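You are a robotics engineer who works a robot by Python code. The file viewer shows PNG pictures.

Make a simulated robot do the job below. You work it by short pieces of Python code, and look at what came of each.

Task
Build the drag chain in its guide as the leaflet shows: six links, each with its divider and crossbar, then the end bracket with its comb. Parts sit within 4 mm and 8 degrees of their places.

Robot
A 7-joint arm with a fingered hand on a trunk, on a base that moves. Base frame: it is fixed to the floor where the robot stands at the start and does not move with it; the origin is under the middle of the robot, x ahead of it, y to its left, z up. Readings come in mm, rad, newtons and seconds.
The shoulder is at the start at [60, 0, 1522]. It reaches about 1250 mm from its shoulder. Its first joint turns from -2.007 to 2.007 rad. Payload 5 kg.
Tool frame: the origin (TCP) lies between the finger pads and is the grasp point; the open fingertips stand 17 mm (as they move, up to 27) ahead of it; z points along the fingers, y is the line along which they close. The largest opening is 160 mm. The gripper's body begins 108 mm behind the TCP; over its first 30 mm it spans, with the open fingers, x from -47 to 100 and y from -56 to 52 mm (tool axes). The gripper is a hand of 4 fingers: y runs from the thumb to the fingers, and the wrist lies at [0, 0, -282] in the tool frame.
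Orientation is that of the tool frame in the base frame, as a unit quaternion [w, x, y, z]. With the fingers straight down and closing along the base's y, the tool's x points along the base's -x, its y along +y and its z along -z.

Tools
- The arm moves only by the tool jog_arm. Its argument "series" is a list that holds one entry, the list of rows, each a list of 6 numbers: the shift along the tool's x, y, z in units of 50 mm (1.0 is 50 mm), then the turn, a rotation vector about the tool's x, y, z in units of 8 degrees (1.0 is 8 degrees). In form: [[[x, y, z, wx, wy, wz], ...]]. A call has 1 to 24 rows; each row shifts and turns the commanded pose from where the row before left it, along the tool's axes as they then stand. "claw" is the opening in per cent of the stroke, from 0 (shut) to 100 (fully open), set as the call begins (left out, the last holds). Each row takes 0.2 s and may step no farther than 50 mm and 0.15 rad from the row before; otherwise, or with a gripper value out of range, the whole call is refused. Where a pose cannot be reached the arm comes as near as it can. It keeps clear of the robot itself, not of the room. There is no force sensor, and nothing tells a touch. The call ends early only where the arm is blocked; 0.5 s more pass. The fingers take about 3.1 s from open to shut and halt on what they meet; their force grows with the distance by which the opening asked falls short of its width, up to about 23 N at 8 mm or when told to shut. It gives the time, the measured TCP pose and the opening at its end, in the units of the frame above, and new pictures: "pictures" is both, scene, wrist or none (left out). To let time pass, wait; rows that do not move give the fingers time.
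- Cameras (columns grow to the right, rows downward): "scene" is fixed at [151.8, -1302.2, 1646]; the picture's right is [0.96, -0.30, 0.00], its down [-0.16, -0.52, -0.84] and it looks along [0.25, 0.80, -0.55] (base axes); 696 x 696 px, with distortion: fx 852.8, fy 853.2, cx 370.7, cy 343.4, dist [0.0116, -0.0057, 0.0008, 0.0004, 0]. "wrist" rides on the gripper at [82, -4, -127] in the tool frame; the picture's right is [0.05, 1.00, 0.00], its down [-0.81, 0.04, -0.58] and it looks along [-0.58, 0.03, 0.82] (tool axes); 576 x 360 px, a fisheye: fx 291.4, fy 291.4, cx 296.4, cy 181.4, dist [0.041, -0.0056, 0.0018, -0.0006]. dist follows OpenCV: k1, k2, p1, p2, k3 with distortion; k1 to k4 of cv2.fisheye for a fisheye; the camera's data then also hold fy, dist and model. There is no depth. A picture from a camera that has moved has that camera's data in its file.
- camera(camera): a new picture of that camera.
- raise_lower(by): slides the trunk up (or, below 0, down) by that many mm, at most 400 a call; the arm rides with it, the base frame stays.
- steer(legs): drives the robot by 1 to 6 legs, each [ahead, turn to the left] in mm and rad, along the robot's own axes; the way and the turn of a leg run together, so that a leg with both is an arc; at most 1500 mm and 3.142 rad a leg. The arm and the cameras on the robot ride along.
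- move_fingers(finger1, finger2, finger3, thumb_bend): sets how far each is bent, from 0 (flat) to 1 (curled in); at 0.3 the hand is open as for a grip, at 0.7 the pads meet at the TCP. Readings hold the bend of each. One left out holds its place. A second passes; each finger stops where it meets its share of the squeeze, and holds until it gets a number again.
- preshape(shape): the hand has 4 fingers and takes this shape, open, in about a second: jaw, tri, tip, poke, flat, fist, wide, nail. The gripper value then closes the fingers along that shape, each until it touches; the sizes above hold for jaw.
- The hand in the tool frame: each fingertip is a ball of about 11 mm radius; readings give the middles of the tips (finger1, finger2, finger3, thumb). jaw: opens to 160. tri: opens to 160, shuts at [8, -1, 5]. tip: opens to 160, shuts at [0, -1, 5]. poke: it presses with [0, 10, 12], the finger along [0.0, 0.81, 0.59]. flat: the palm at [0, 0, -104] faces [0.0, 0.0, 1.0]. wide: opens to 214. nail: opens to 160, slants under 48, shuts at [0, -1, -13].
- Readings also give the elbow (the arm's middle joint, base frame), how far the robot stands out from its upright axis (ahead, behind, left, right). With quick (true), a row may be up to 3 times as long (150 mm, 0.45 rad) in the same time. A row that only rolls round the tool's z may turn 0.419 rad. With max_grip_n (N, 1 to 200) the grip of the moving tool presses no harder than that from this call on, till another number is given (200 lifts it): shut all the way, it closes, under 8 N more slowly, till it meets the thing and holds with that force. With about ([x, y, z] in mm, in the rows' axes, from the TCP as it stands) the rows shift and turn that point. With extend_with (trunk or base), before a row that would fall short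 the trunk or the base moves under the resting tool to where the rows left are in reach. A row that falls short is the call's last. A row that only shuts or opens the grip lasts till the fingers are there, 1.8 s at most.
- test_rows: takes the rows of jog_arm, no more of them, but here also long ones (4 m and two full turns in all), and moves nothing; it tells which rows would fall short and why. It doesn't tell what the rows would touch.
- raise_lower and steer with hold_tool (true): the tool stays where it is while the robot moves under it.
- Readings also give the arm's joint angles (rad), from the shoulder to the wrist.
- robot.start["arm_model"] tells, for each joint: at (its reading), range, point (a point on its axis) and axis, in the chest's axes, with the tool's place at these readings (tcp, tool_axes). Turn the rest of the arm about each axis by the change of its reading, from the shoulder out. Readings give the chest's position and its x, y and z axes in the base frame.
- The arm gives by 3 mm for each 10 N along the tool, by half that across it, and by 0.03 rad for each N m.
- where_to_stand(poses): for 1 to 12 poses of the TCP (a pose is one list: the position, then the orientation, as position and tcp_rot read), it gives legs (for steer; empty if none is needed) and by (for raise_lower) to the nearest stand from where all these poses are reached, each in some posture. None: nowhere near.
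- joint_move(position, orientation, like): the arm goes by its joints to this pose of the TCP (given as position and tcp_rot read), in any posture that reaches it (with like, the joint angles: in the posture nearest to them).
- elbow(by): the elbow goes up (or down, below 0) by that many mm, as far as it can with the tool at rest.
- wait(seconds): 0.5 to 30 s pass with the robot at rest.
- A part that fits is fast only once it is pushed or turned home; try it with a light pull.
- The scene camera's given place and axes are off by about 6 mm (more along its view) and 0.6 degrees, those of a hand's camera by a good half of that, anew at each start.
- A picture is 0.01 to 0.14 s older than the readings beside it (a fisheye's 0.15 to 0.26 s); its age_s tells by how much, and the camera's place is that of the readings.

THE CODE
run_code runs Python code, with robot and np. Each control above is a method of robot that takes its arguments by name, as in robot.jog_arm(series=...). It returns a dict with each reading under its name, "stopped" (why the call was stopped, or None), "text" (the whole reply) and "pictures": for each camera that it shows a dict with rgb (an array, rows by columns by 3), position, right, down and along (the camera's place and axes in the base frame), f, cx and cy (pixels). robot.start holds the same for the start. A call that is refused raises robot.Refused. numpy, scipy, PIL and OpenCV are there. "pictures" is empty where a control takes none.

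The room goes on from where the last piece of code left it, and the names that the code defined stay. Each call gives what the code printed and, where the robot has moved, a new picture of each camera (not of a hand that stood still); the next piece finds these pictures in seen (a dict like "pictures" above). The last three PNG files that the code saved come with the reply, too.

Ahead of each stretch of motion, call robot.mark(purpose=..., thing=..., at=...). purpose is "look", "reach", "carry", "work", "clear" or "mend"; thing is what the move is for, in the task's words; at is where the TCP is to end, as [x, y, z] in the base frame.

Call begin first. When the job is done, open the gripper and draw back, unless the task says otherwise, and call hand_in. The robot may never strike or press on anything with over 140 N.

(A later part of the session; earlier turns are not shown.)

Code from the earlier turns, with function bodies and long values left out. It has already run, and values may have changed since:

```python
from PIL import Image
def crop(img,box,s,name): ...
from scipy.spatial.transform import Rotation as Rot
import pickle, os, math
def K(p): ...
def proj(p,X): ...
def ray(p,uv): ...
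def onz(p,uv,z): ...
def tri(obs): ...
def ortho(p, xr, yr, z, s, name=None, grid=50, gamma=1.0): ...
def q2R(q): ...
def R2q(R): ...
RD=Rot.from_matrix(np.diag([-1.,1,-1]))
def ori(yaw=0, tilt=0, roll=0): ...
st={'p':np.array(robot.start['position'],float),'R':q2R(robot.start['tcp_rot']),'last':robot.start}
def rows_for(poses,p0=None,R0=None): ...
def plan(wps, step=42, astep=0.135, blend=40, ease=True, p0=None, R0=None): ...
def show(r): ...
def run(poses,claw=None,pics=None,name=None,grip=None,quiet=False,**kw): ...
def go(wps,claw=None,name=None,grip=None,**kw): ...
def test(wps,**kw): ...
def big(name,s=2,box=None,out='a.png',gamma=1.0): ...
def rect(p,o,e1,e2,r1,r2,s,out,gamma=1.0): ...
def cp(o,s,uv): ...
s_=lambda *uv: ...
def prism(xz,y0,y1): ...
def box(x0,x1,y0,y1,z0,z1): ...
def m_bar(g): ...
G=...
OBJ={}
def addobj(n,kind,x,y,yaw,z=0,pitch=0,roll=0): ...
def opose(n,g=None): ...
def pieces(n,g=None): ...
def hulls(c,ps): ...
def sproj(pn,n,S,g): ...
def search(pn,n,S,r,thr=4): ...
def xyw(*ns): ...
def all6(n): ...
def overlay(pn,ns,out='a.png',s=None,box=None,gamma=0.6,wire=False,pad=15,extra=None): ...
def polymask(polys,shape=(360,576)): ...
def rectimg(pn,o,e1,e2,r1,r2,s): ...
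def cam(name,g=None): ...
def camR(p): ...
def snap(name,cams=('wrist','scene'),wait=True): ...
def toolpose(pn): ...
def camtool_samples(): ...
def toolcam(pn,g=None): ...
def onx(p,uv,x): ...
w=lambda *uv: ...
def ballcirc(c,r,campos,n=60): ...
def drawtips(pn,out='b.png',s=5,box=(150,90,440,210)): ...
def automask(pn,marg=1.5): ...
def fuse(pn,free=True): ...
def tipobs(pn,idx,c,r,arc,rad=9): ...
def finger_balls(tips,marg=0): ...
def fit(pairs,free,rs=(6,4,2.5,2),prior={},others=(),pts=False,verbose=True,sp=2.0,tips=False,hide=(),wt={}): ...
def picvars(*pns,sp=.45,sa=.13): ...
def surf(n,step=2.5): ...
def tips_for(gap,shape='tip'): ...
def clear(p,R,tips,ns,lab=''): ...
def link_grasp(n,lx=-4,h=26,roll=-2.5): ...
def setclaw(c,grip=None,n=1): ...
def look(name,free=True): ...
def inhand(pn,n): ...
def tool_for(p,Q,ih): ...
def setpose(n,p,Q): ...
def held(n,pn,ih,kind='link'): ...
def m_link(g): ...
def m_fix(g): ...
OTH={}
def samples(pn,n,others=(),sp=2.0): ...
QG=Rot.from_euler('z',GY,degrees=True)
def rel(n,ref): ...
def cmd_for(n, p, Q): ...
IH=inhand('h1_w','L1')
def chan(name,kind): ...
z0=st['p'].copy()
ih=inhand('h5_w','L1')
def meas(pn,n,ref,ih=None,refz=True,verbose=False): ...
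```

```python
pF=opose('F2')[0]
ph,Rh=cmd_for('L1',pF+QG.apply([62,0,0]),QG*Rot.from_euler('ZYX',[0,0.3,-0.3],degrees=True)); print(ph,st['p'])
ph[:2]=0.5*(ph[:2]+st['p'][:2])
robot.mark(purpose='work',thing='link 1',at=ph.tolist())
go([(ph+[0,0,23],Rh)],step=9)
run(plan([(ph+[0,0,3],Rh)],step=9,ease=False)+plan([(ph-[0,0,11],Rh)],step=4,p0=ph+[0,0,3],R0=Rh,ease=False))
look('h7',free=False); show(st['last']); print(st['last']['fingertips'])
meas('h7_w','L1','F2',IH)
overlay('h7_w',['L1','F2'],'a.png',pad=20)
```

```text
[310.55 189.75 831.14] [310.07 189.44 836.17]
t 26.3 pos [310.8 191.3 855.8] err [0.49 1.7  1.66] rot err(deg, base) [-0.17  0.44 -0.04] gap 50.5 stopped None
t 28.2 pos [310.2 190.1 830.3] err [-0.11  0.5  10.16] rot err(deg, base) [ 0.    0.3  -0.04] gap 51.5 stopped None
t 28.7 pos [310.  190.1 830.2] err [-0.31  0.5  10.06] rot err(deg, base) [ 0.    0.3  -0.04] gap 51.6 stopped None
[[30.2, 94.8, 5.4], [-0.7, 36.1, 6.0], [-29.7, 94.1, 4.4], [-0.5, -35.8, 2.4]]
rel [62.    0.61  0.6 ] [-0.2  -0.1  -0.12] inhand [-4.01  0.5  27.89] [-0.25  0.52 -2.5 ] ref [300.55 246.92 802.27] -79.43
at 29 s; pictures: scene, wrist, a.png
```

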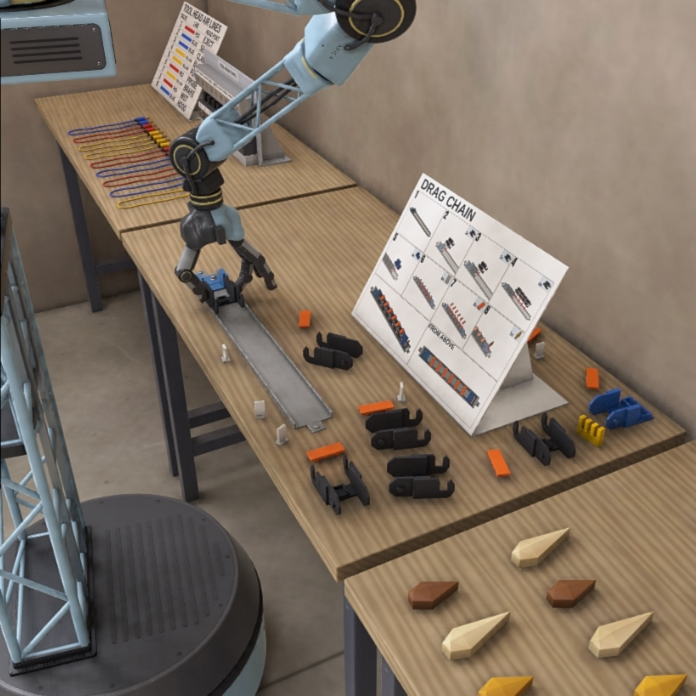

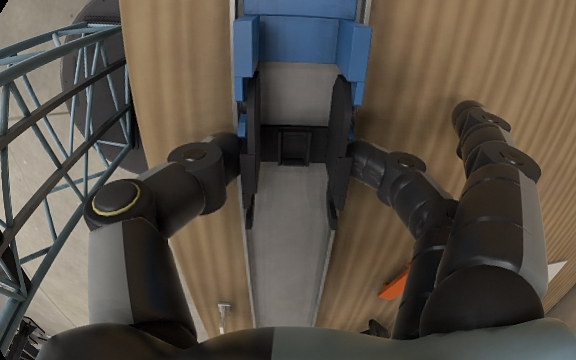

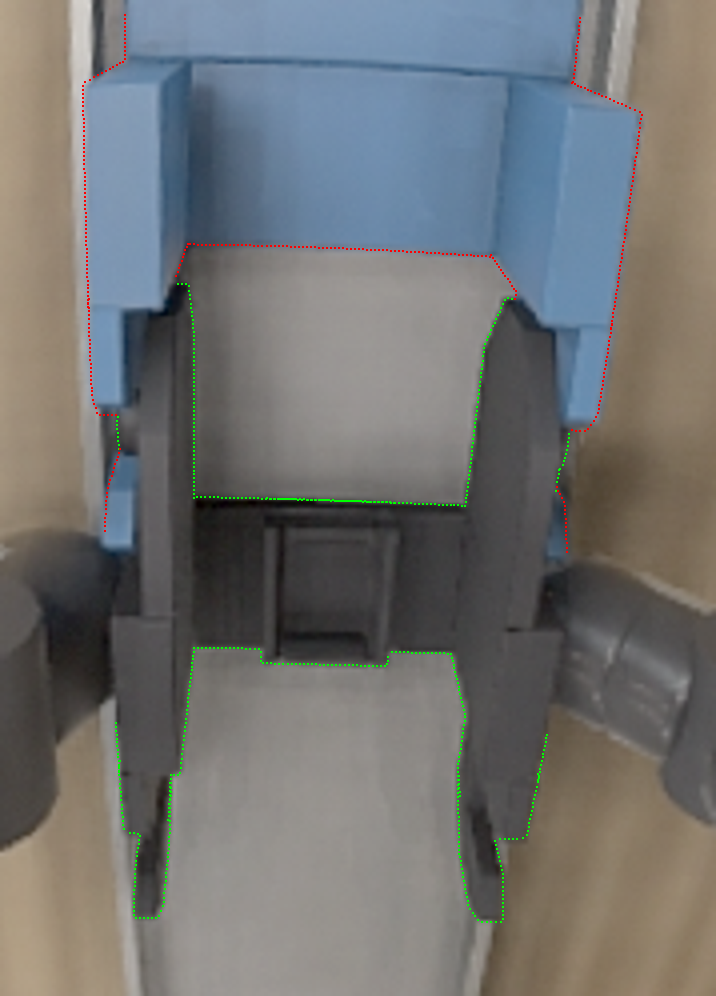

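```python
go([(np.r_[st['p'][:2],832.5],st['R'])],step=5)
look('h8',free=False); show(st['last']); print(st['last']['fingertips'])
meas('h8_w','L1','F2',IH)
overlay('h8_w',['L1','F2'],'a.png',pad=20)
```

```text
t 29.7 pos [309.9 191.3 833. ] err [-0.41  1.7   0.5 ] rot err(deg, base) [-0.08  0.37 -0.04] gap 51.3 stopped None
t 30.2 pos [310.  191.3 833.1] err [-0.31  1.7   0.6 ] rot err(deg, base) [-0.17  0.45 -0.13] gap 51.3 stopped None
[[30.2, 94.8, 5.4], [0.2, 36.0, 5.7], [-29.7, 94.1, 4.4], [0.4, -37.3, 3.6]]
rel [62.04  0.41  1.36] [-0.32 -0.57 -0.58] inhand [-3.92 -0.26 29.6 ] [-0.33  0.13 -2.76] ref [300.08 247.55 802.43] -79.38
at 30 s; pictures: scene, wrist, a.png
```

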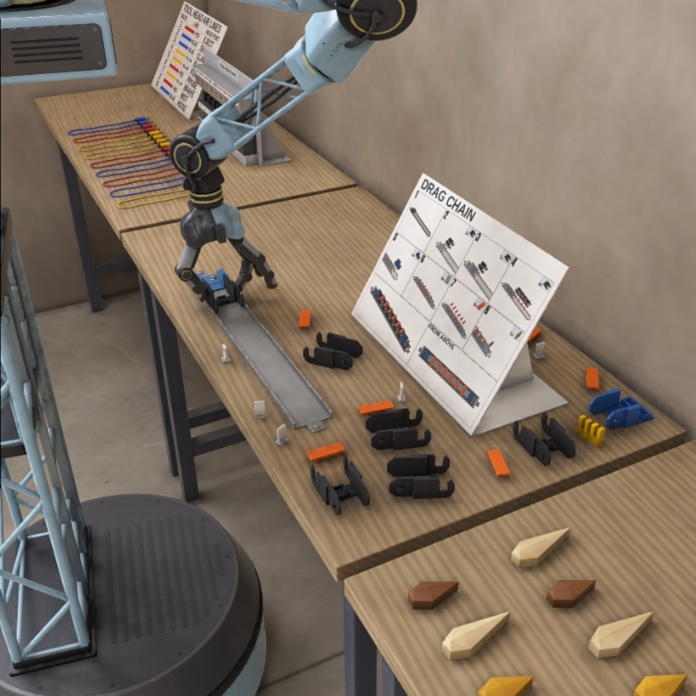

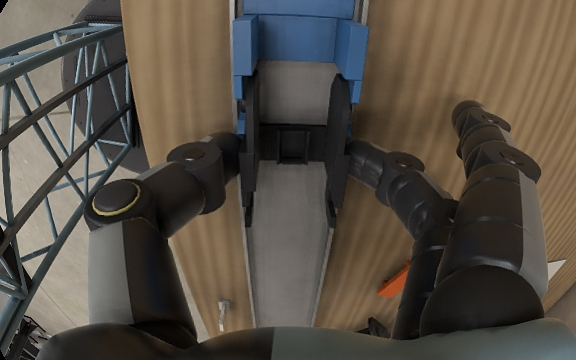

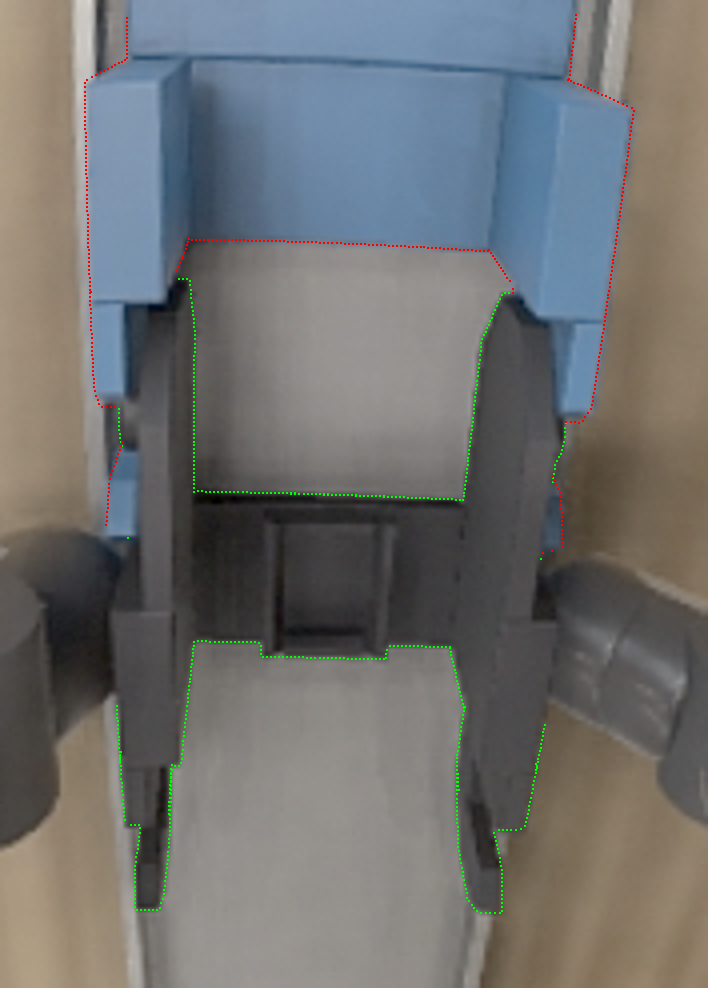

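```python
go([(st['p']+[0,0,3],st['R'])],step=5)
look('h9',free=False); show(st['last']); print(st['last']['fingertips'])
meas('h9_w','L1','F2',IH)
big('h9_w',8,(225,0,375,150),'a.png',0.6); big('h7_w',8,(225,0,375,150),'b.png',0.6)
```

```text
t 30.7 pos [309.7 190.  836.9] err [-0.61  0.4   1.4 ] rot err(deg, base) [-0.17  0.45 -0.13] gap 51.3 stopped None
t 31.2 pos [309.9 190.1 836.7] err [-0.41  0.5   1.2 ] rot err(deg, base) [-0.17  0.45 -0.13] gap 51.3 stopped None
[[30.2, 94.8, 5.4], [0.2, 36.0, 5.7], [-29.7, 94.1, 4.4], [0.4, -37.3, 3.6]]
rel [62.05  0.48  4.19] [-0.32 -0.69 -0.5 ] inhand [-4.02 -0.24 29.74] [-0.31  0.03 -2.7 ] ref [300.  246.9 802.6] -79.42
at 31 s; pictures: scene, wrist, a.png, b.png
```

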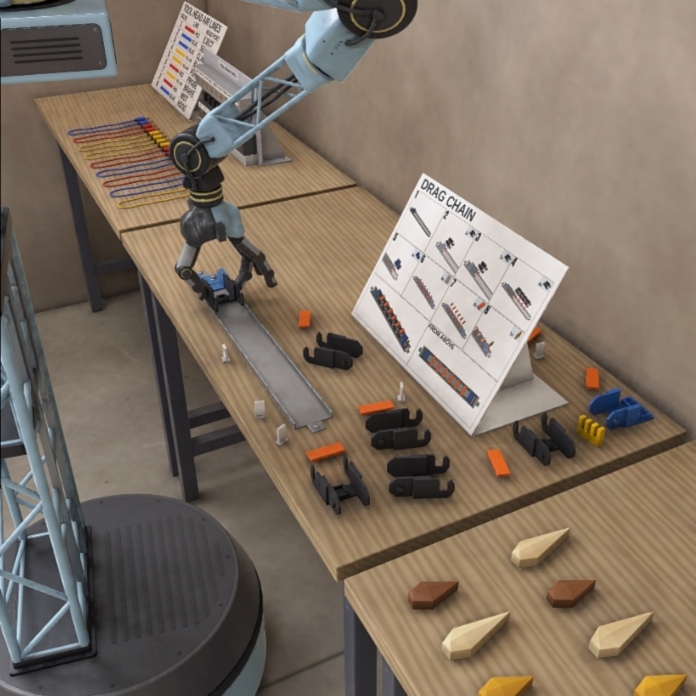

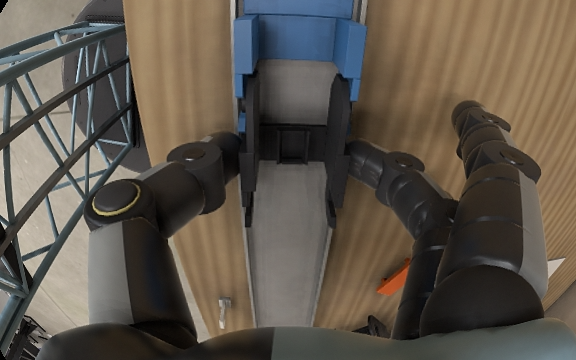

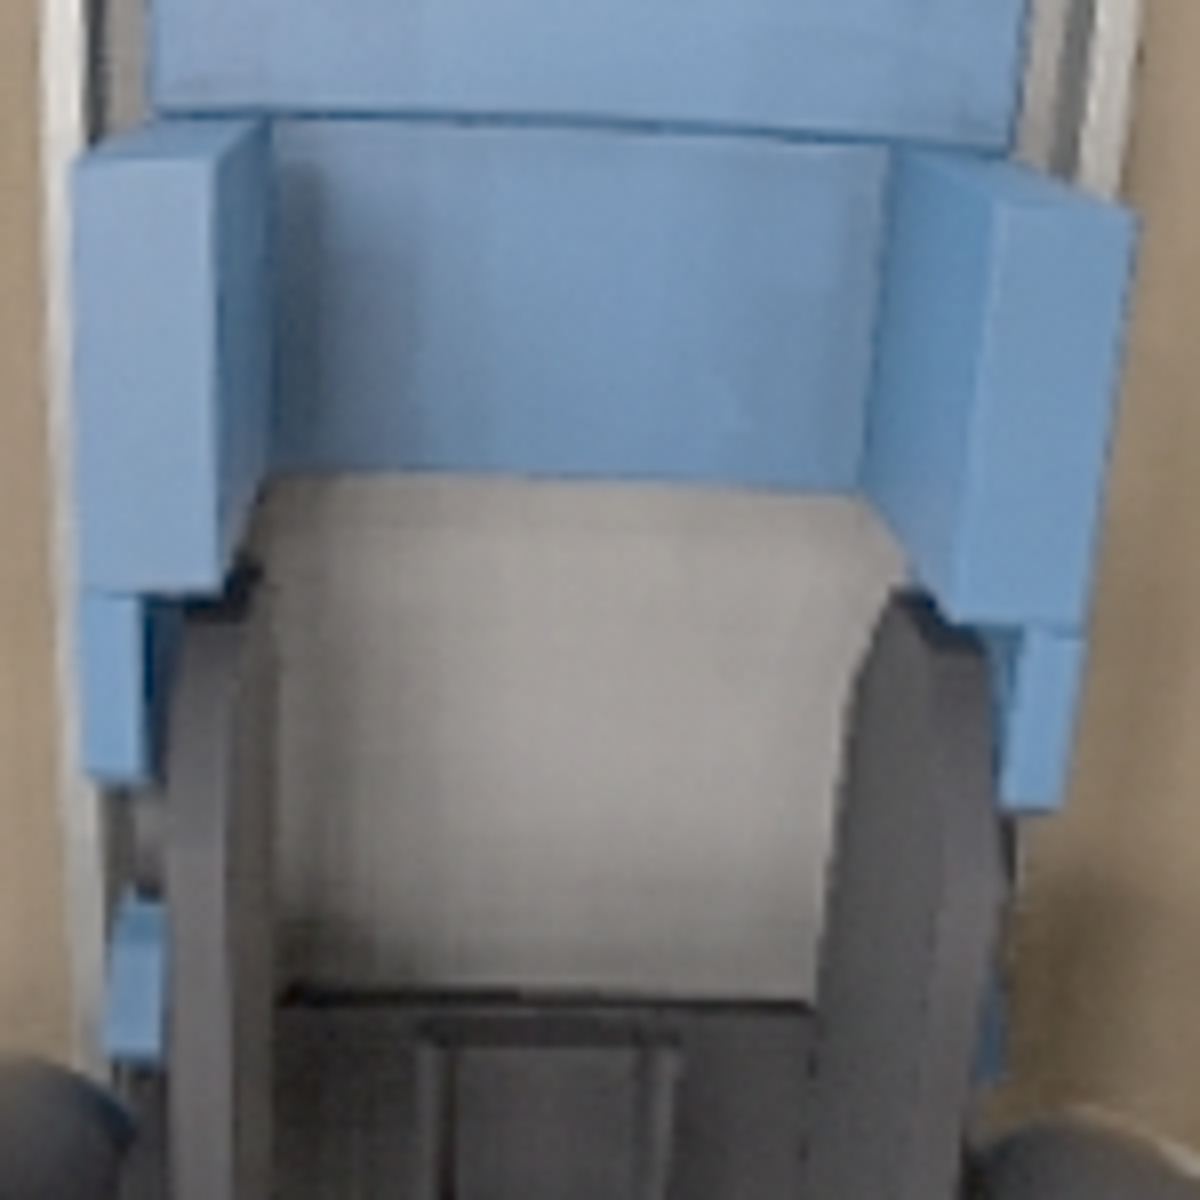

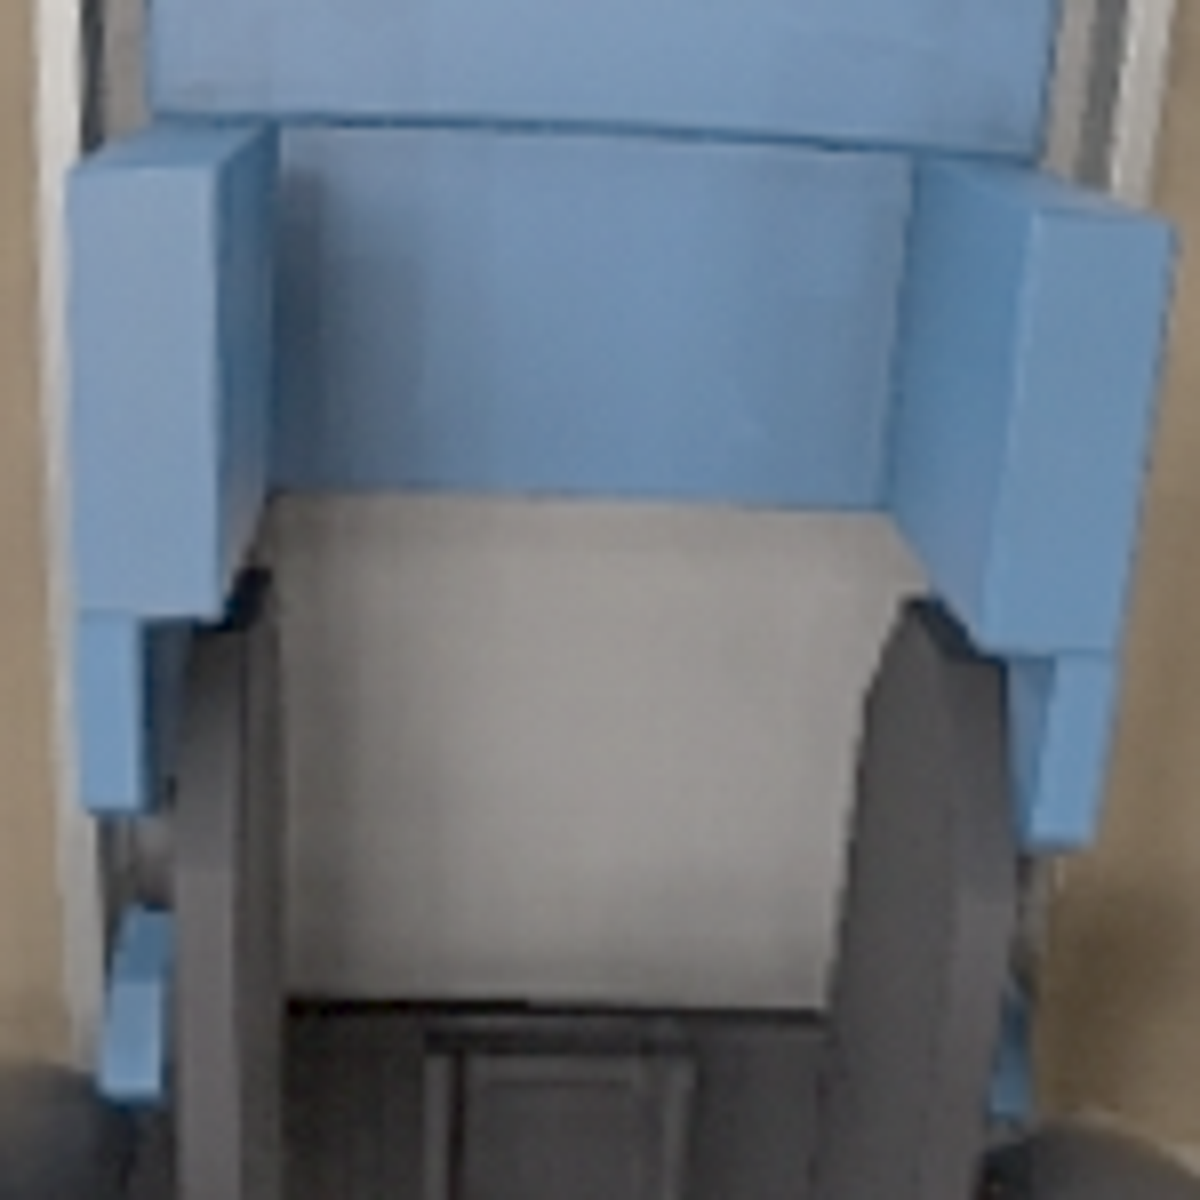

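```python
pF=opose('F2')[0]
ph,Rh=cmd_for('L1',pF+QG.apply([62,0,0]),QG*Rot.from_euler('ZYX',[0,-0.3,-0.2],degrees=True)); print(ph,st['p'])
robot.mark(purpose='work',thing='link 1',at=ph.tolist())
go([(ph+[0,0,42],Rh)],step=14)
run(plan([(ph+[0,0,3],Rh)],step=10,ease=False)+plan([(ph-[0,0,17],Rh)],step=4,p0=ph+[0,0,3],R0=Rh,ease=False))
look('h10',free=False); show(st['last']); print(st['last']['fingertips'])
meas('h10_w','L1','F2',IH)
overlay('h10_w',['L1','F2'],'a.png',pad=20)
```

```text
[309.7  189.33 831.33] [310.31 189.6  835.5 ]
t 32.4 pos [308.8 190.7 875.7] err [-0.9   1.37  2.37] rot err(deg, base) [0.06 0.41 0.06] gap 51.2 stopped None
t 34.6 pos [309.  189.8 826.7] err [-0.7   0.47 12.37] rot err(deg, base) [0.07 0.25 0.14] gap 52.9 stopped None
t 35.1 pos [308.9 189.8 826.7] err [-0.8   0.47 12.37] rot err(deg, base) [0.23 0.26 0.14] gap 53.0 stopped None
[[30.2, 94.8, 5.4], [0.0, 37.3, 4.7], [-29.7, 94.1, 4.4], [0.1, -36.7, 3.0]]
rel [58.39 -0.11  0.32] [ 0.2   1.54 -0.35] inhand [-0.76  1.1  22.89] [-0.38  1.59 -3.01] ref [300.37 247.1  803.28] -79.42
at 35 s; pictures: scene, wrist, a.png
```

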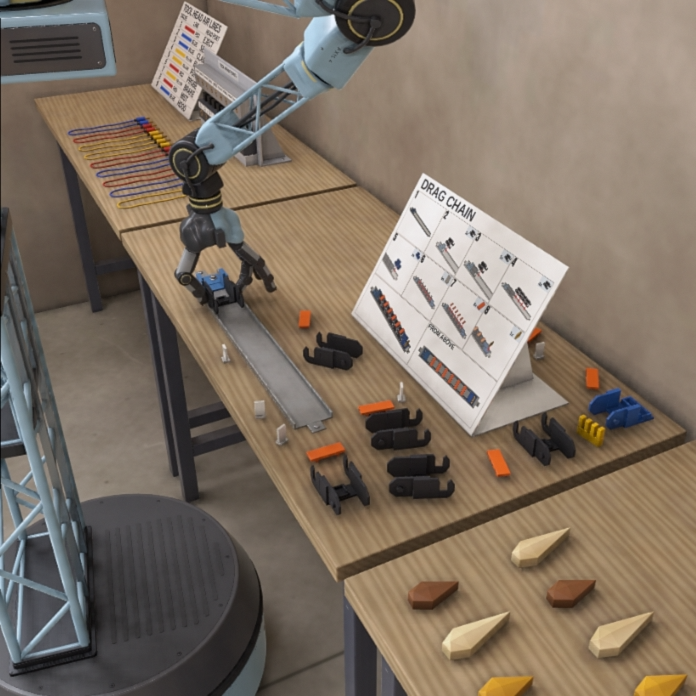

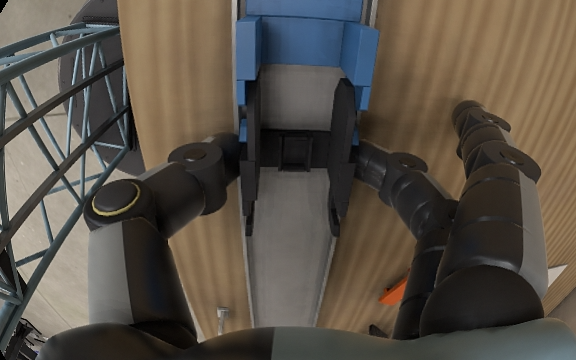

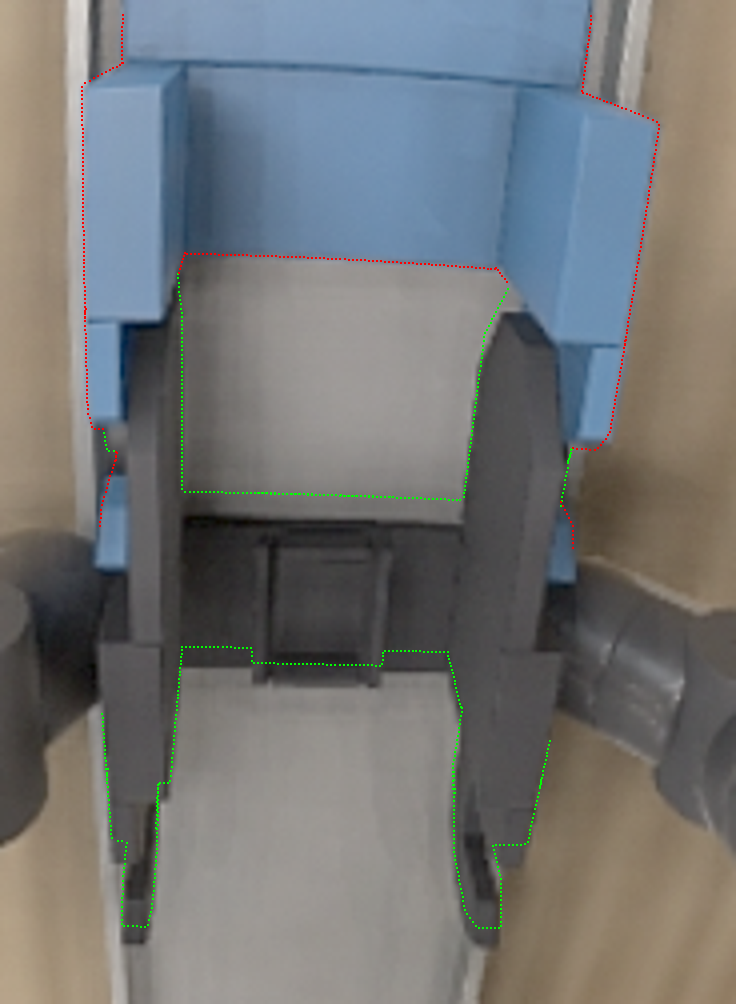

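```python
setpose('L1',opose('F2')[0]+QG.apply([62,0,0]),QG); meas('h10_w','L1','F2')
go([(np.r_[st['p'][:2],830.3],st['R'])],step=6)
look('h11',free=False); show(st['last']); print(st['last']['fingertips'])
meas('h11_w','L1','F2')
overlay('h11_w',['L1','F2'],'a.png',pad=20)
```

```text
rel [62.06 -0.06  0.65] [ 0.28  0.04 -0.07] inhand [-4.41  1.13 22.55] [-0.22  0.1  -2.73] ref [300.37 247.12 803.29] -79.41
t 36.3 pos [310.  191.  830.3] err [0.3  1.67 0.  ] rot err(deg, base) [ 0.06  0.41 -0.03] gap 51.4 stopped None
t 36.8 pos [310.  190.9 830.3] err [0.3  1.57 0.  ] rot err(deg, base) [ 0.06  0.41 -0.03] gap 51.4 stopped None
[[30.2, 94.8, 5.4], [0.3, 35.4, 6.5], [-29.7, 94.1, 4.4], [-0.4, -37.2, 2.9]]
rel [61.95 -0.43  4.48] [ 0.2   0.27 -0.51] inhand [-4.19 -0.23 24.59] [-0.23  0.42 -3.02] ref [300.8  247.6  801.53] -79.48
at 37 s; pictures: scene, wrist, a.png
```

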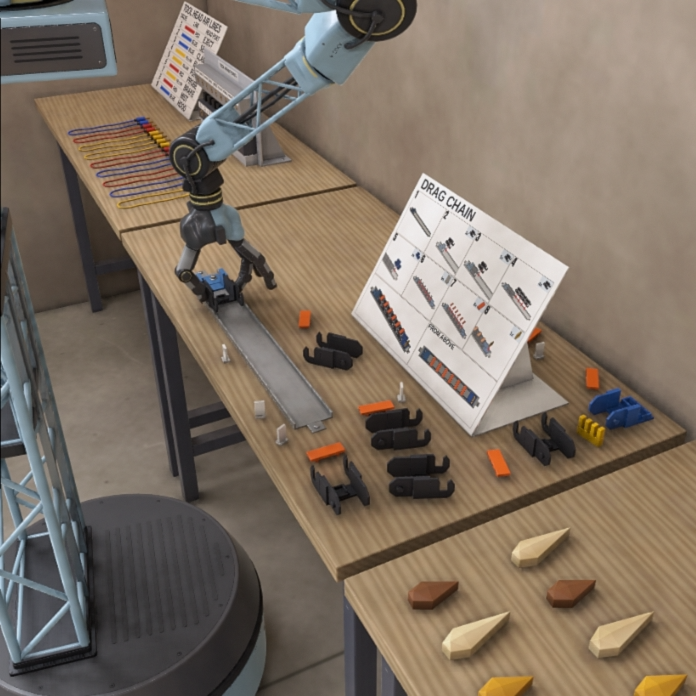

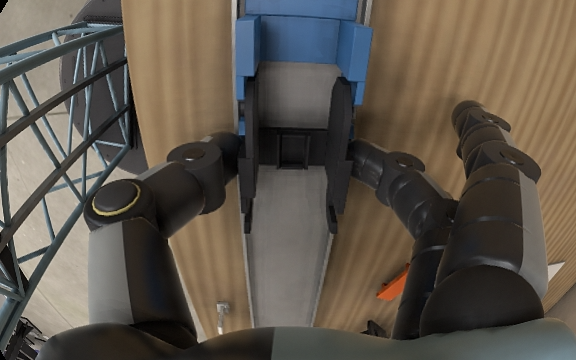

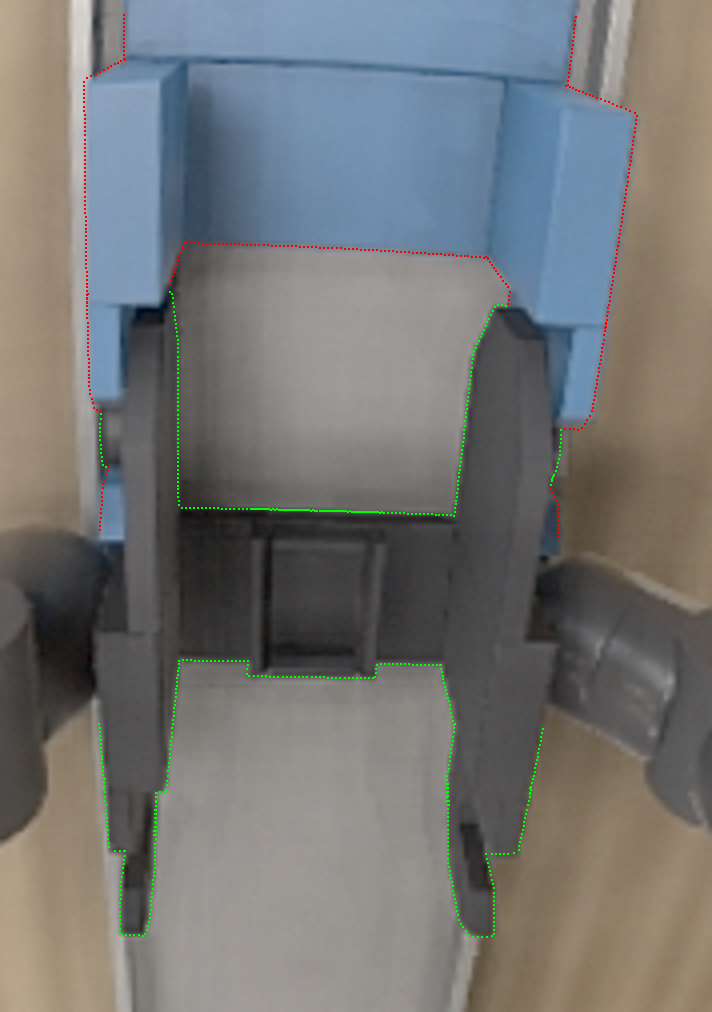

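```python
robot.mark(purpose='work',thing='link 1',at=(st['p']-[0,0,4.2]).tolist())
p,R=cmd_for('L1',opose('F2')[0]+QG.apply([62,0,-1.0]),QG*Rot.from_euler('ZYX',[0,0.1,-0.3],degrees=True))
go([(p,R)],step=4)
robot.mark(purpose='clear',thing='link 1',at=(st['p']+[0,0,50]).tolist())
setclaw(44)
addobj('La','link',469,-66,138)
fit([('h11_s','La')],xyw('La'),rs=(8,5,3,2)); overlay('h11_s',['La'],'a.png')
p,R=link_grasp('La',roll=-2); print(p)
test([(st['p']+[0,0,60],st['R']),(p+[0,0,60],R),(p,R)])
clear(p,R,tips_for(71),['La','Lc'])
```

```text
t 37.6 pos [309.1 190.2 827.1] err [-0.93  0.77  2.3 ] rot err(deg, base) [-0.12  0.46  0.17] gap 51.4 stopped None
claw 44 t 39.3 gap 70.8 tips [-0.2, 46.3, 5.5] [0.7, -47.7, 4.2] None
n 93 med 0.12 La.x=470.10(0.18) La.y=-68.66(0.31) La.yaw=139.56(0.33)
[472.87 -71.58 831.24]
every row is in reach
fingertips at the last pose, as now bent (base frame): [[418.0, -182.0, 847.0], [443.0, -106.0, 828.0], [370.0, -145.0, 850.0], [504.0, -34.0, 826.0]]
 table [37.5 15.8 37.5 12.7] La:[63.4  7.5 60.5  7.5] Lc:[102.4 157.9 158.2 236. ]
at 39 s; pictures: scene, wrist, a.png
```

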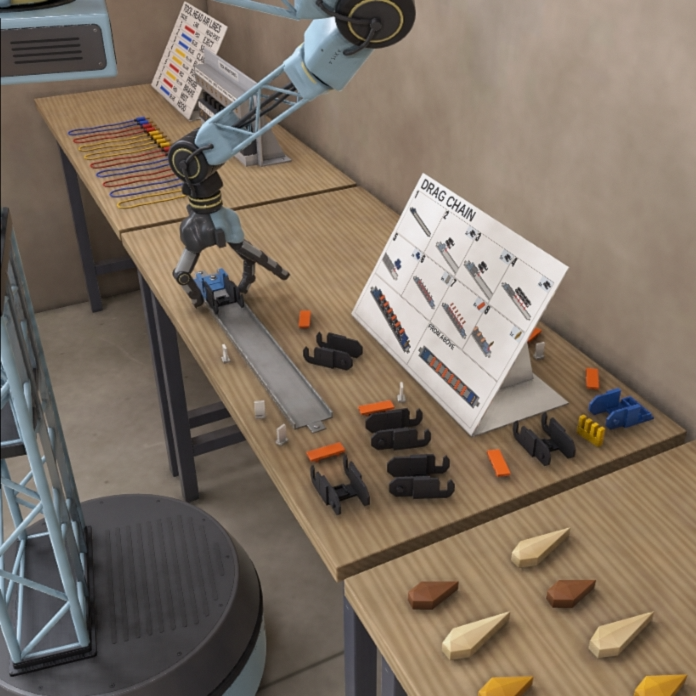

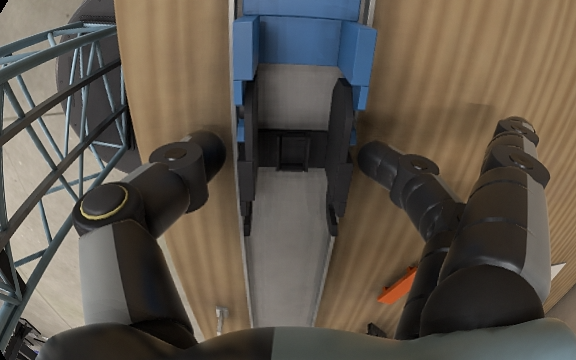

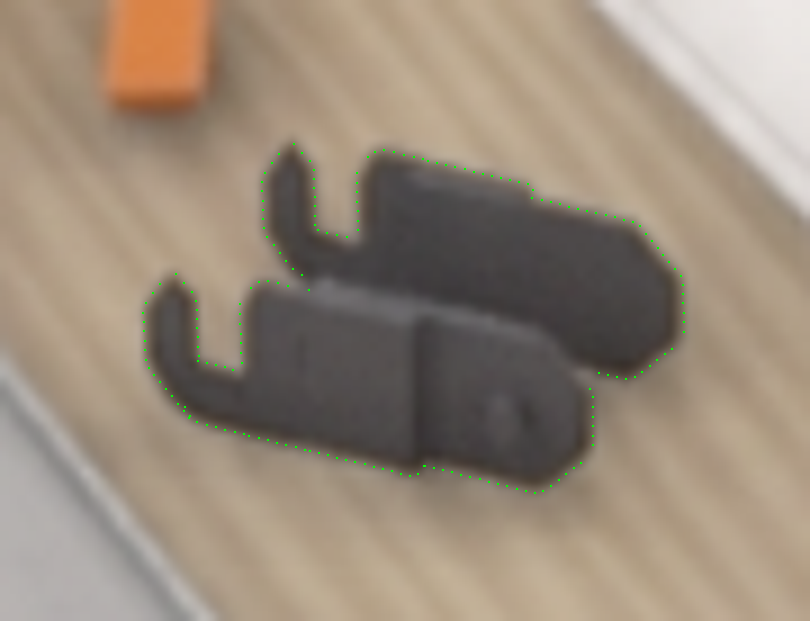

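```python
look('r1',free=True); meas('r1_w','L1','F2')
def reach(p,R,up=65,thing='',claw=None,via=None,lift=60):
    robot.mark(purpose='reach',thing=thing,at=[float(v) for v in p])
    a=st['p']+[0,0,lift]; w=[(a,st['R'])]+(via or [])+[(p+[0,0,up],R),(p+[0,0,18],R)]
    return run(plan(w,blend=28)+plan([(p,R)],step=10,p0=p+[0,0,18],R0=R,ease=False),claw=claw)
reach(p,R,thing='link 2')
setclaw(27)
look('g2'); print(st['last']['fingertips'])
addobj('L2','link',G['La.x'],G['La.y'],G['La.yaw'],z=1); fit([('g2_w','L2')],all6('L2'),rs=(6,4,3,2))
IH=inhand('g2_w','L2'); print(IH[0],(RD.inv()*IH[1]).as_euler('ZYX',degrees=True))
overlay('g2_w',['L2'],'a.png',pad=30)
```

```text
rel [62.24 -0.31  0.7 ] [-0.01  0.18 -0.25] inhand [-4.29 -0.18 22.44] [-0.42  0.67 -3.2 ] ref [300.68 247.24 802.82] -79.53
t 45.5 pos [474.3 -72.1 831.6] err [ 1.43 -0.52  0.36] rot err(deg, base) [0.08 0.09 0.3 ] gap 70.8 stopped None
claw 27 t 46.8 gap 49.9 tips [0.8, 34.5, 6.0] [-1.2, -38.2, 4.4] None
[[30.1, 98.3, 3.6], [0.8, 34.5, 6.0], [-30.1, 98.0, 2.4], [-1.2, -38.2, 4.4]]
n 299 med 0.26 L2.x=470.61(0.08) L2.y=-69.80(0.07) L2.z=0.61(0.15) L2.yaw=139.47(0.05) L2.pitch=0.92(0.24) L2.roll=-0.01(0.12)
[-3.98 -0.82 30.55] [-0.32  1.   -2.02]
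at 47 s; pictures: scene, wrist, a.png
```

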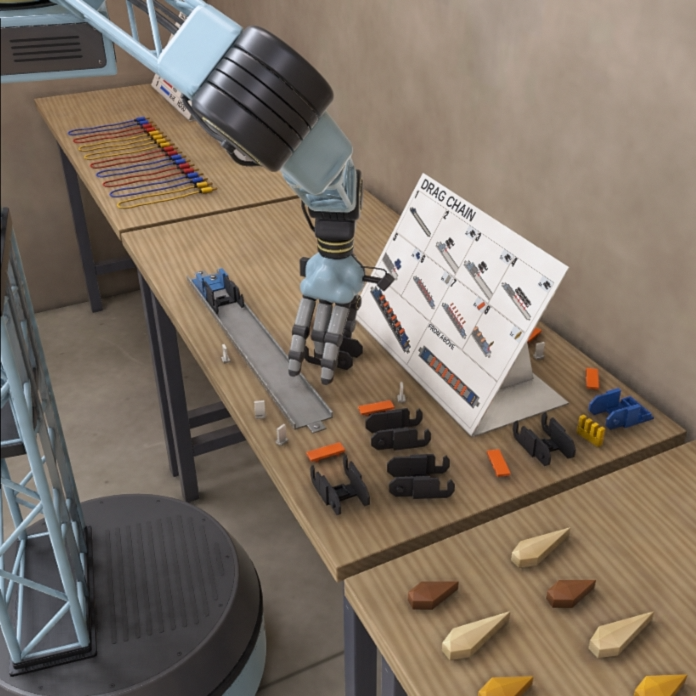

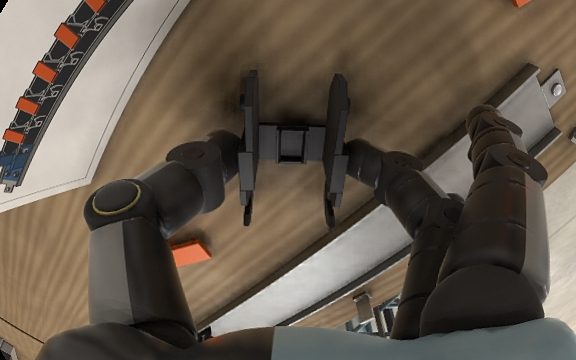

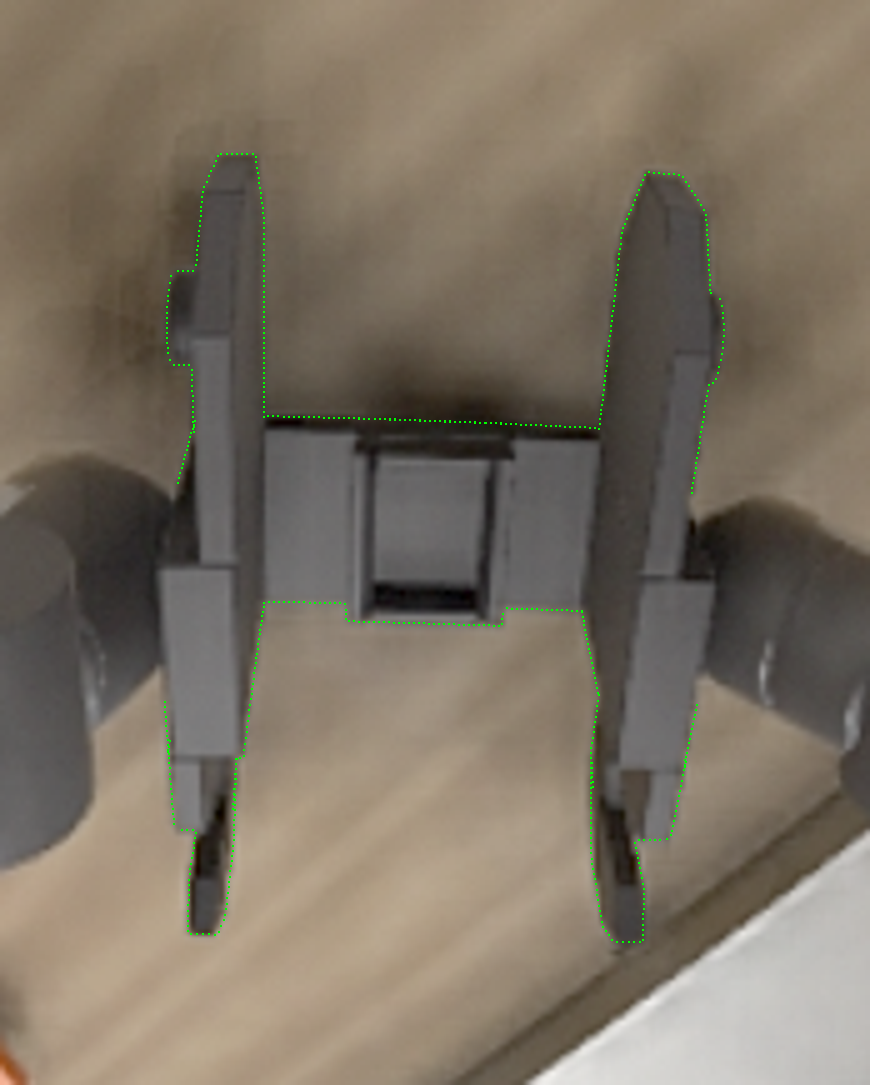

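```python
print(st['last']['elbow'],st['last']['joint angles'])
GY=-79.47; QG=Rot.from_euler('z',GY,degrees=True); PF=np.array([300.3,247.25,802.6]); OFF=np.array([-0.1,1.1,1.4])
def slot(k,dz=0,dx=0,dy=0): return PF+QG.apply([62*k+dx,dy,dz])
def carry(n,k,ih,thing,hov=39,lift=70,via=None):
    tp,tR=tool_for(slot(k,hov),QG,ih); tp=tp-OFF
    robot.mark(purpose='carry',thing=thing,at=(tp-[0,0,hov]).tolist())
    go([(st['p']+[0,0,lift],st['R'])]+(via or [])+[(tp+[0,0,22],tR),(tp,tR)],blend=25)
carry('L2',2,IH,'link 2')
look('k2'); setpose('L1',slot(1),QG)
IH=meas('k2_w','L2','L1',IH,refz=False)
overlay('k2_w',['L2','L1'],'a.png',pad=20)
```

```text
[315.5, -407.3, 1375.0] [1.077, 1.806, 0.787, 2.005, 0.956, -1.051, 0.333]
t 52.2 pos [322.7 129.  873.7] err [0.74 0.37 3.01] rot err(deg, base) [0.13 0.33 0.04] gap 49.9 stopped None
rel [62.65 -0.19 39.08] [-0.14  0.   -0.34] inhand [-3.95 -0.83 30.67] [-0.36  0.85 -2.16] ref [312.21 185.61 802.6 ] -79.34
at 53 s; pictures: scene, wrist, a.png
```

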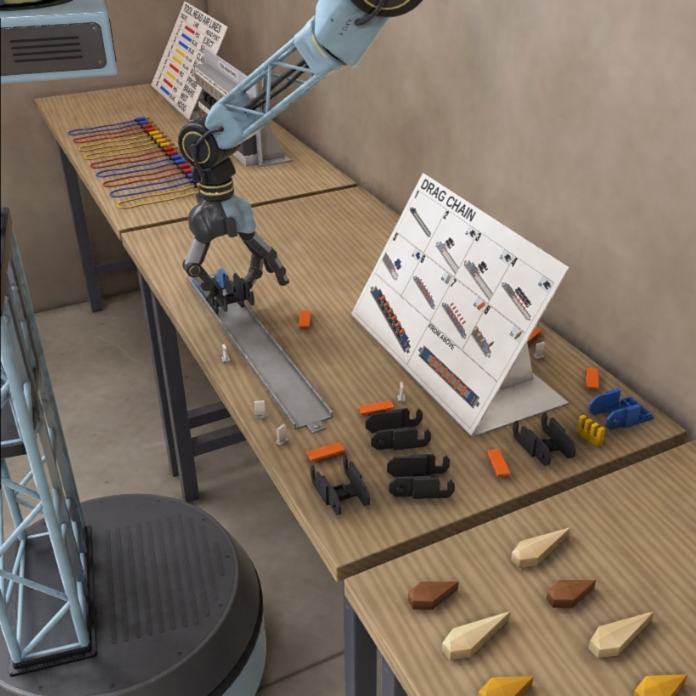

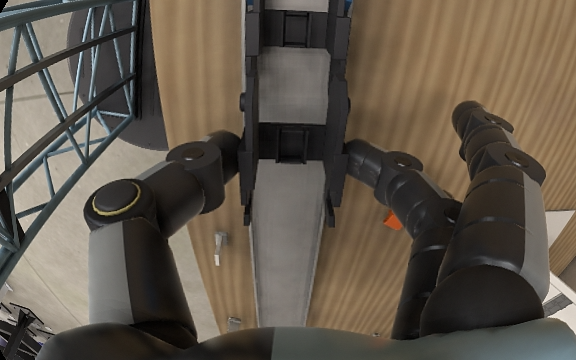

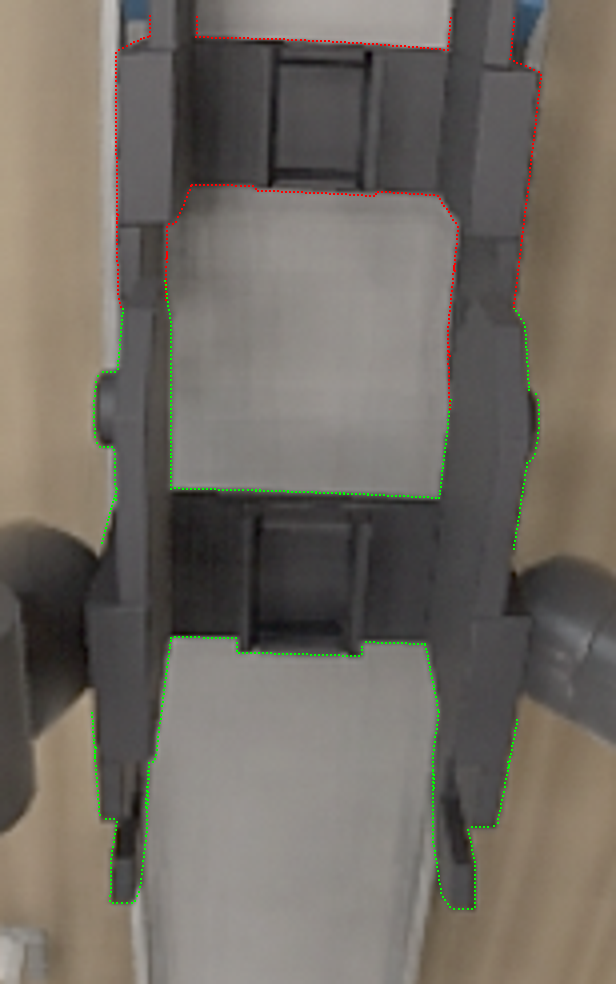

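```python
def seat(n,ref,thing,press=7,pitch=-0.1):
    p0,Q0=opose(ref); Qm=Rot.from_euler('z',0.5*(G[ref+'.yaw']+GY),degrees=True)
    tgt=p0+Qm.apply([31,0,0])+QG.apply([31,0,0.4])
    ph,Rh=cmd_for(n,tgt,QG*Rot.from_euler('ZYX',[0,pitch,-0.25],degrees=True))
    robot.mark(purpose='work',thing=thing,at=ph.tolist())
    z=st['p'][2]-ph[2]
    zs=[z-3]+list(np.arange(z-8,2,-8))+list(np.linspace(1,-press,3))
    run([(ph+[0,0,d],Rh) for d in zs]); return ph,Rh
ph,Rh=seat('L2','L1','link 2')
look('k2b',free=False); meas('k2b_w','L2','L1',IH)
go([(ph+[0,0,2.5],Rh)],step=5)
look('k2c',free=False); meas('k2c_w','L2','L1',IH)
overlay('k2b_w',['L2','L1'],'a.png',pad=20)
```

```text
t 54.6 pos [323.  129.1 833. ] err [ 0.99 -0.25  8.  ] rot err(deg, base) [0.3  0.37 0.23] gap 49.8 stopped None
rel [61.62  0.21  0.43] [ 0.23 -0.19 -0.2 ] inhand [-3.99 -0.46 29.51] [-0.45  0.6  -2.05] ref [312.78 185.33 803.32] -79.35
t 55.9 pos [323.3 129.9 835.9] err [1.29 0.55 1.4 ] rot err(deg, base) [0.21 0.44 0.23] gap 49.8 stopped None
rel [61.57  0.23  2.22] [ 0.31 -0.3  -0.38] inhand [-3.94 -0.74 30.58] [-0.33  0.5  -2.18] ref [312.99 186.1  803.24] -79.39
at 56 s; pictures: scene, wrist, a.png
```

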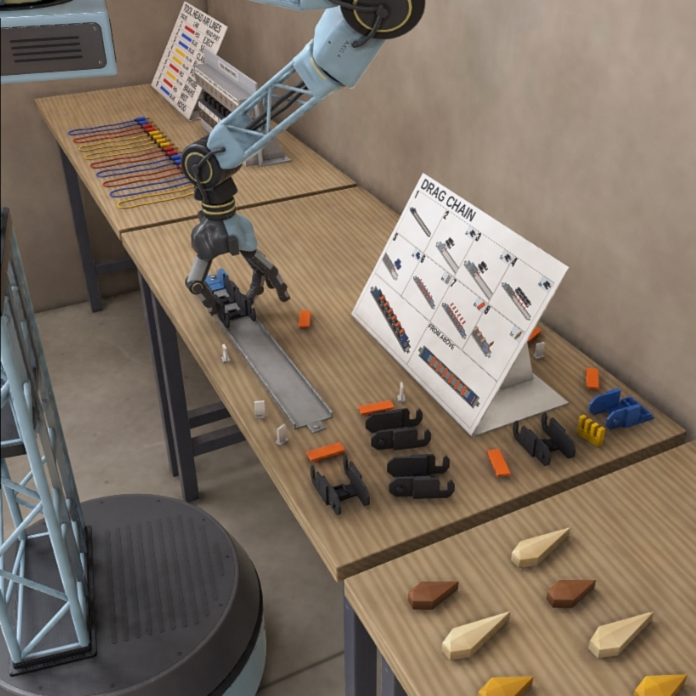

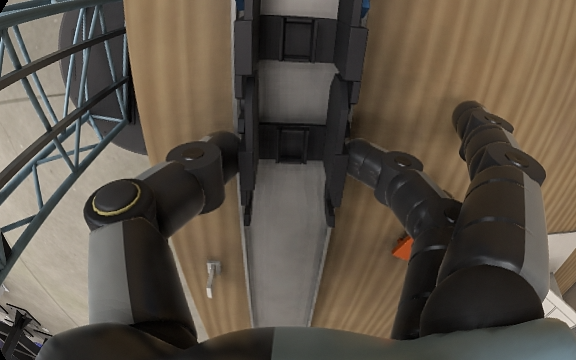

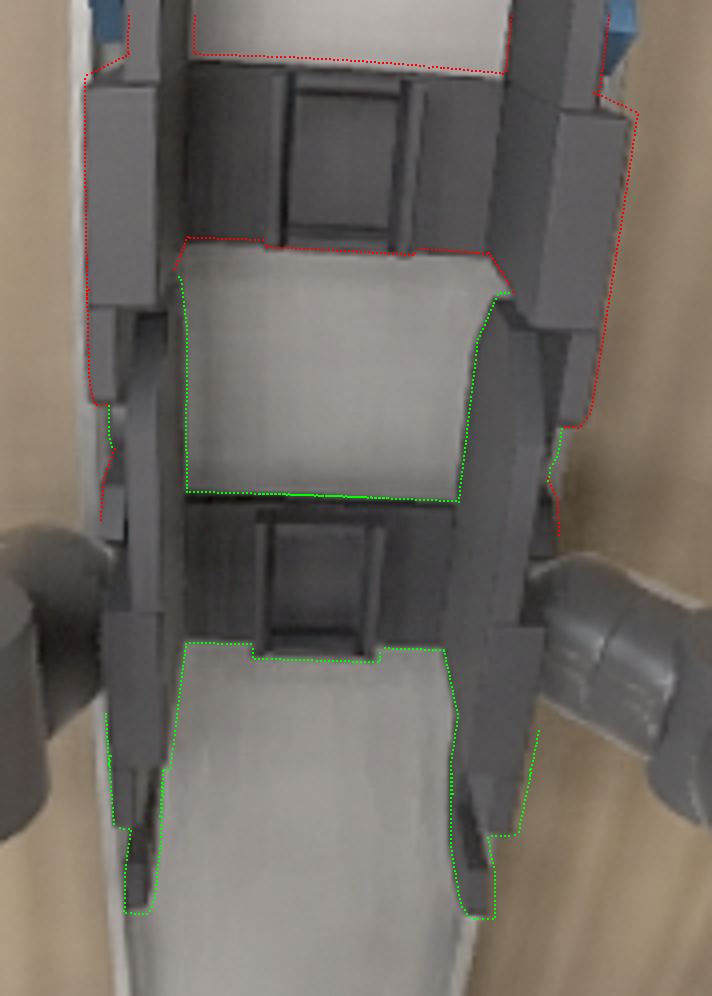

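```python
go([(ph-[0,0,1.0],Rh)],step=5)
robot.mark(purpose='clear',thing='link 2',at=(st['p']+[0,0,50]).tolist())
setclaw(44)
look('r2'); meas('r2_w','L2','L1')
def tile(items,out,s=12):
    ims=[big(pn,s,box,'t.png',0.8) for pn,box in items]; W=sum(i.width for i in ims); H=max(i.height for i in ims); im=Image.new('RGB',(W,H)); x=0
    for i in ims: im.paste(i,(x,0)); x+=i.width
    os.remove('t.png'); im.save(out)
tile([('l1_w',(435,0,470,35)),('l1_w',(492,8,527,43)),('l1_w',(398,158,433,193))],'a.png')
tile([('k2b_w',(195,255,235,305)),('h1_w',(212,265,247,310)),('p1_w',(212,128,250,175))],'b.png')
tile([('p1_s',(215,338,236,368)),('p1_s',(249,395,270,425)),('p1_s',(271,419,292,449)),('p1_s',(391,377,412,407)),('p1_s',(529,335,550,365))],'c.png',13)
```

```text
t 56.9 pos [321.6 130.4 834.8] err [-0.41  1.05  3.8 ] rot err(deg, base) [0.23 0.28 0.23] gap 49.8 stopped None
claw 44 t 58.6 gap 70.6 tips [-0.3, 46.6, 6.3] [-0.4, -49.1, 4.0] None
rel [61.63  0.64  0.29] [ 0.2  -0.   -0.08] inhand [-3.97 -0.45 29.45] [-0.45  0.87 -1.95] ref [312.6  186.15 802.59] -79.39
at 59 s; pictures: scene, wrist, a.png, b.png, c.png
```

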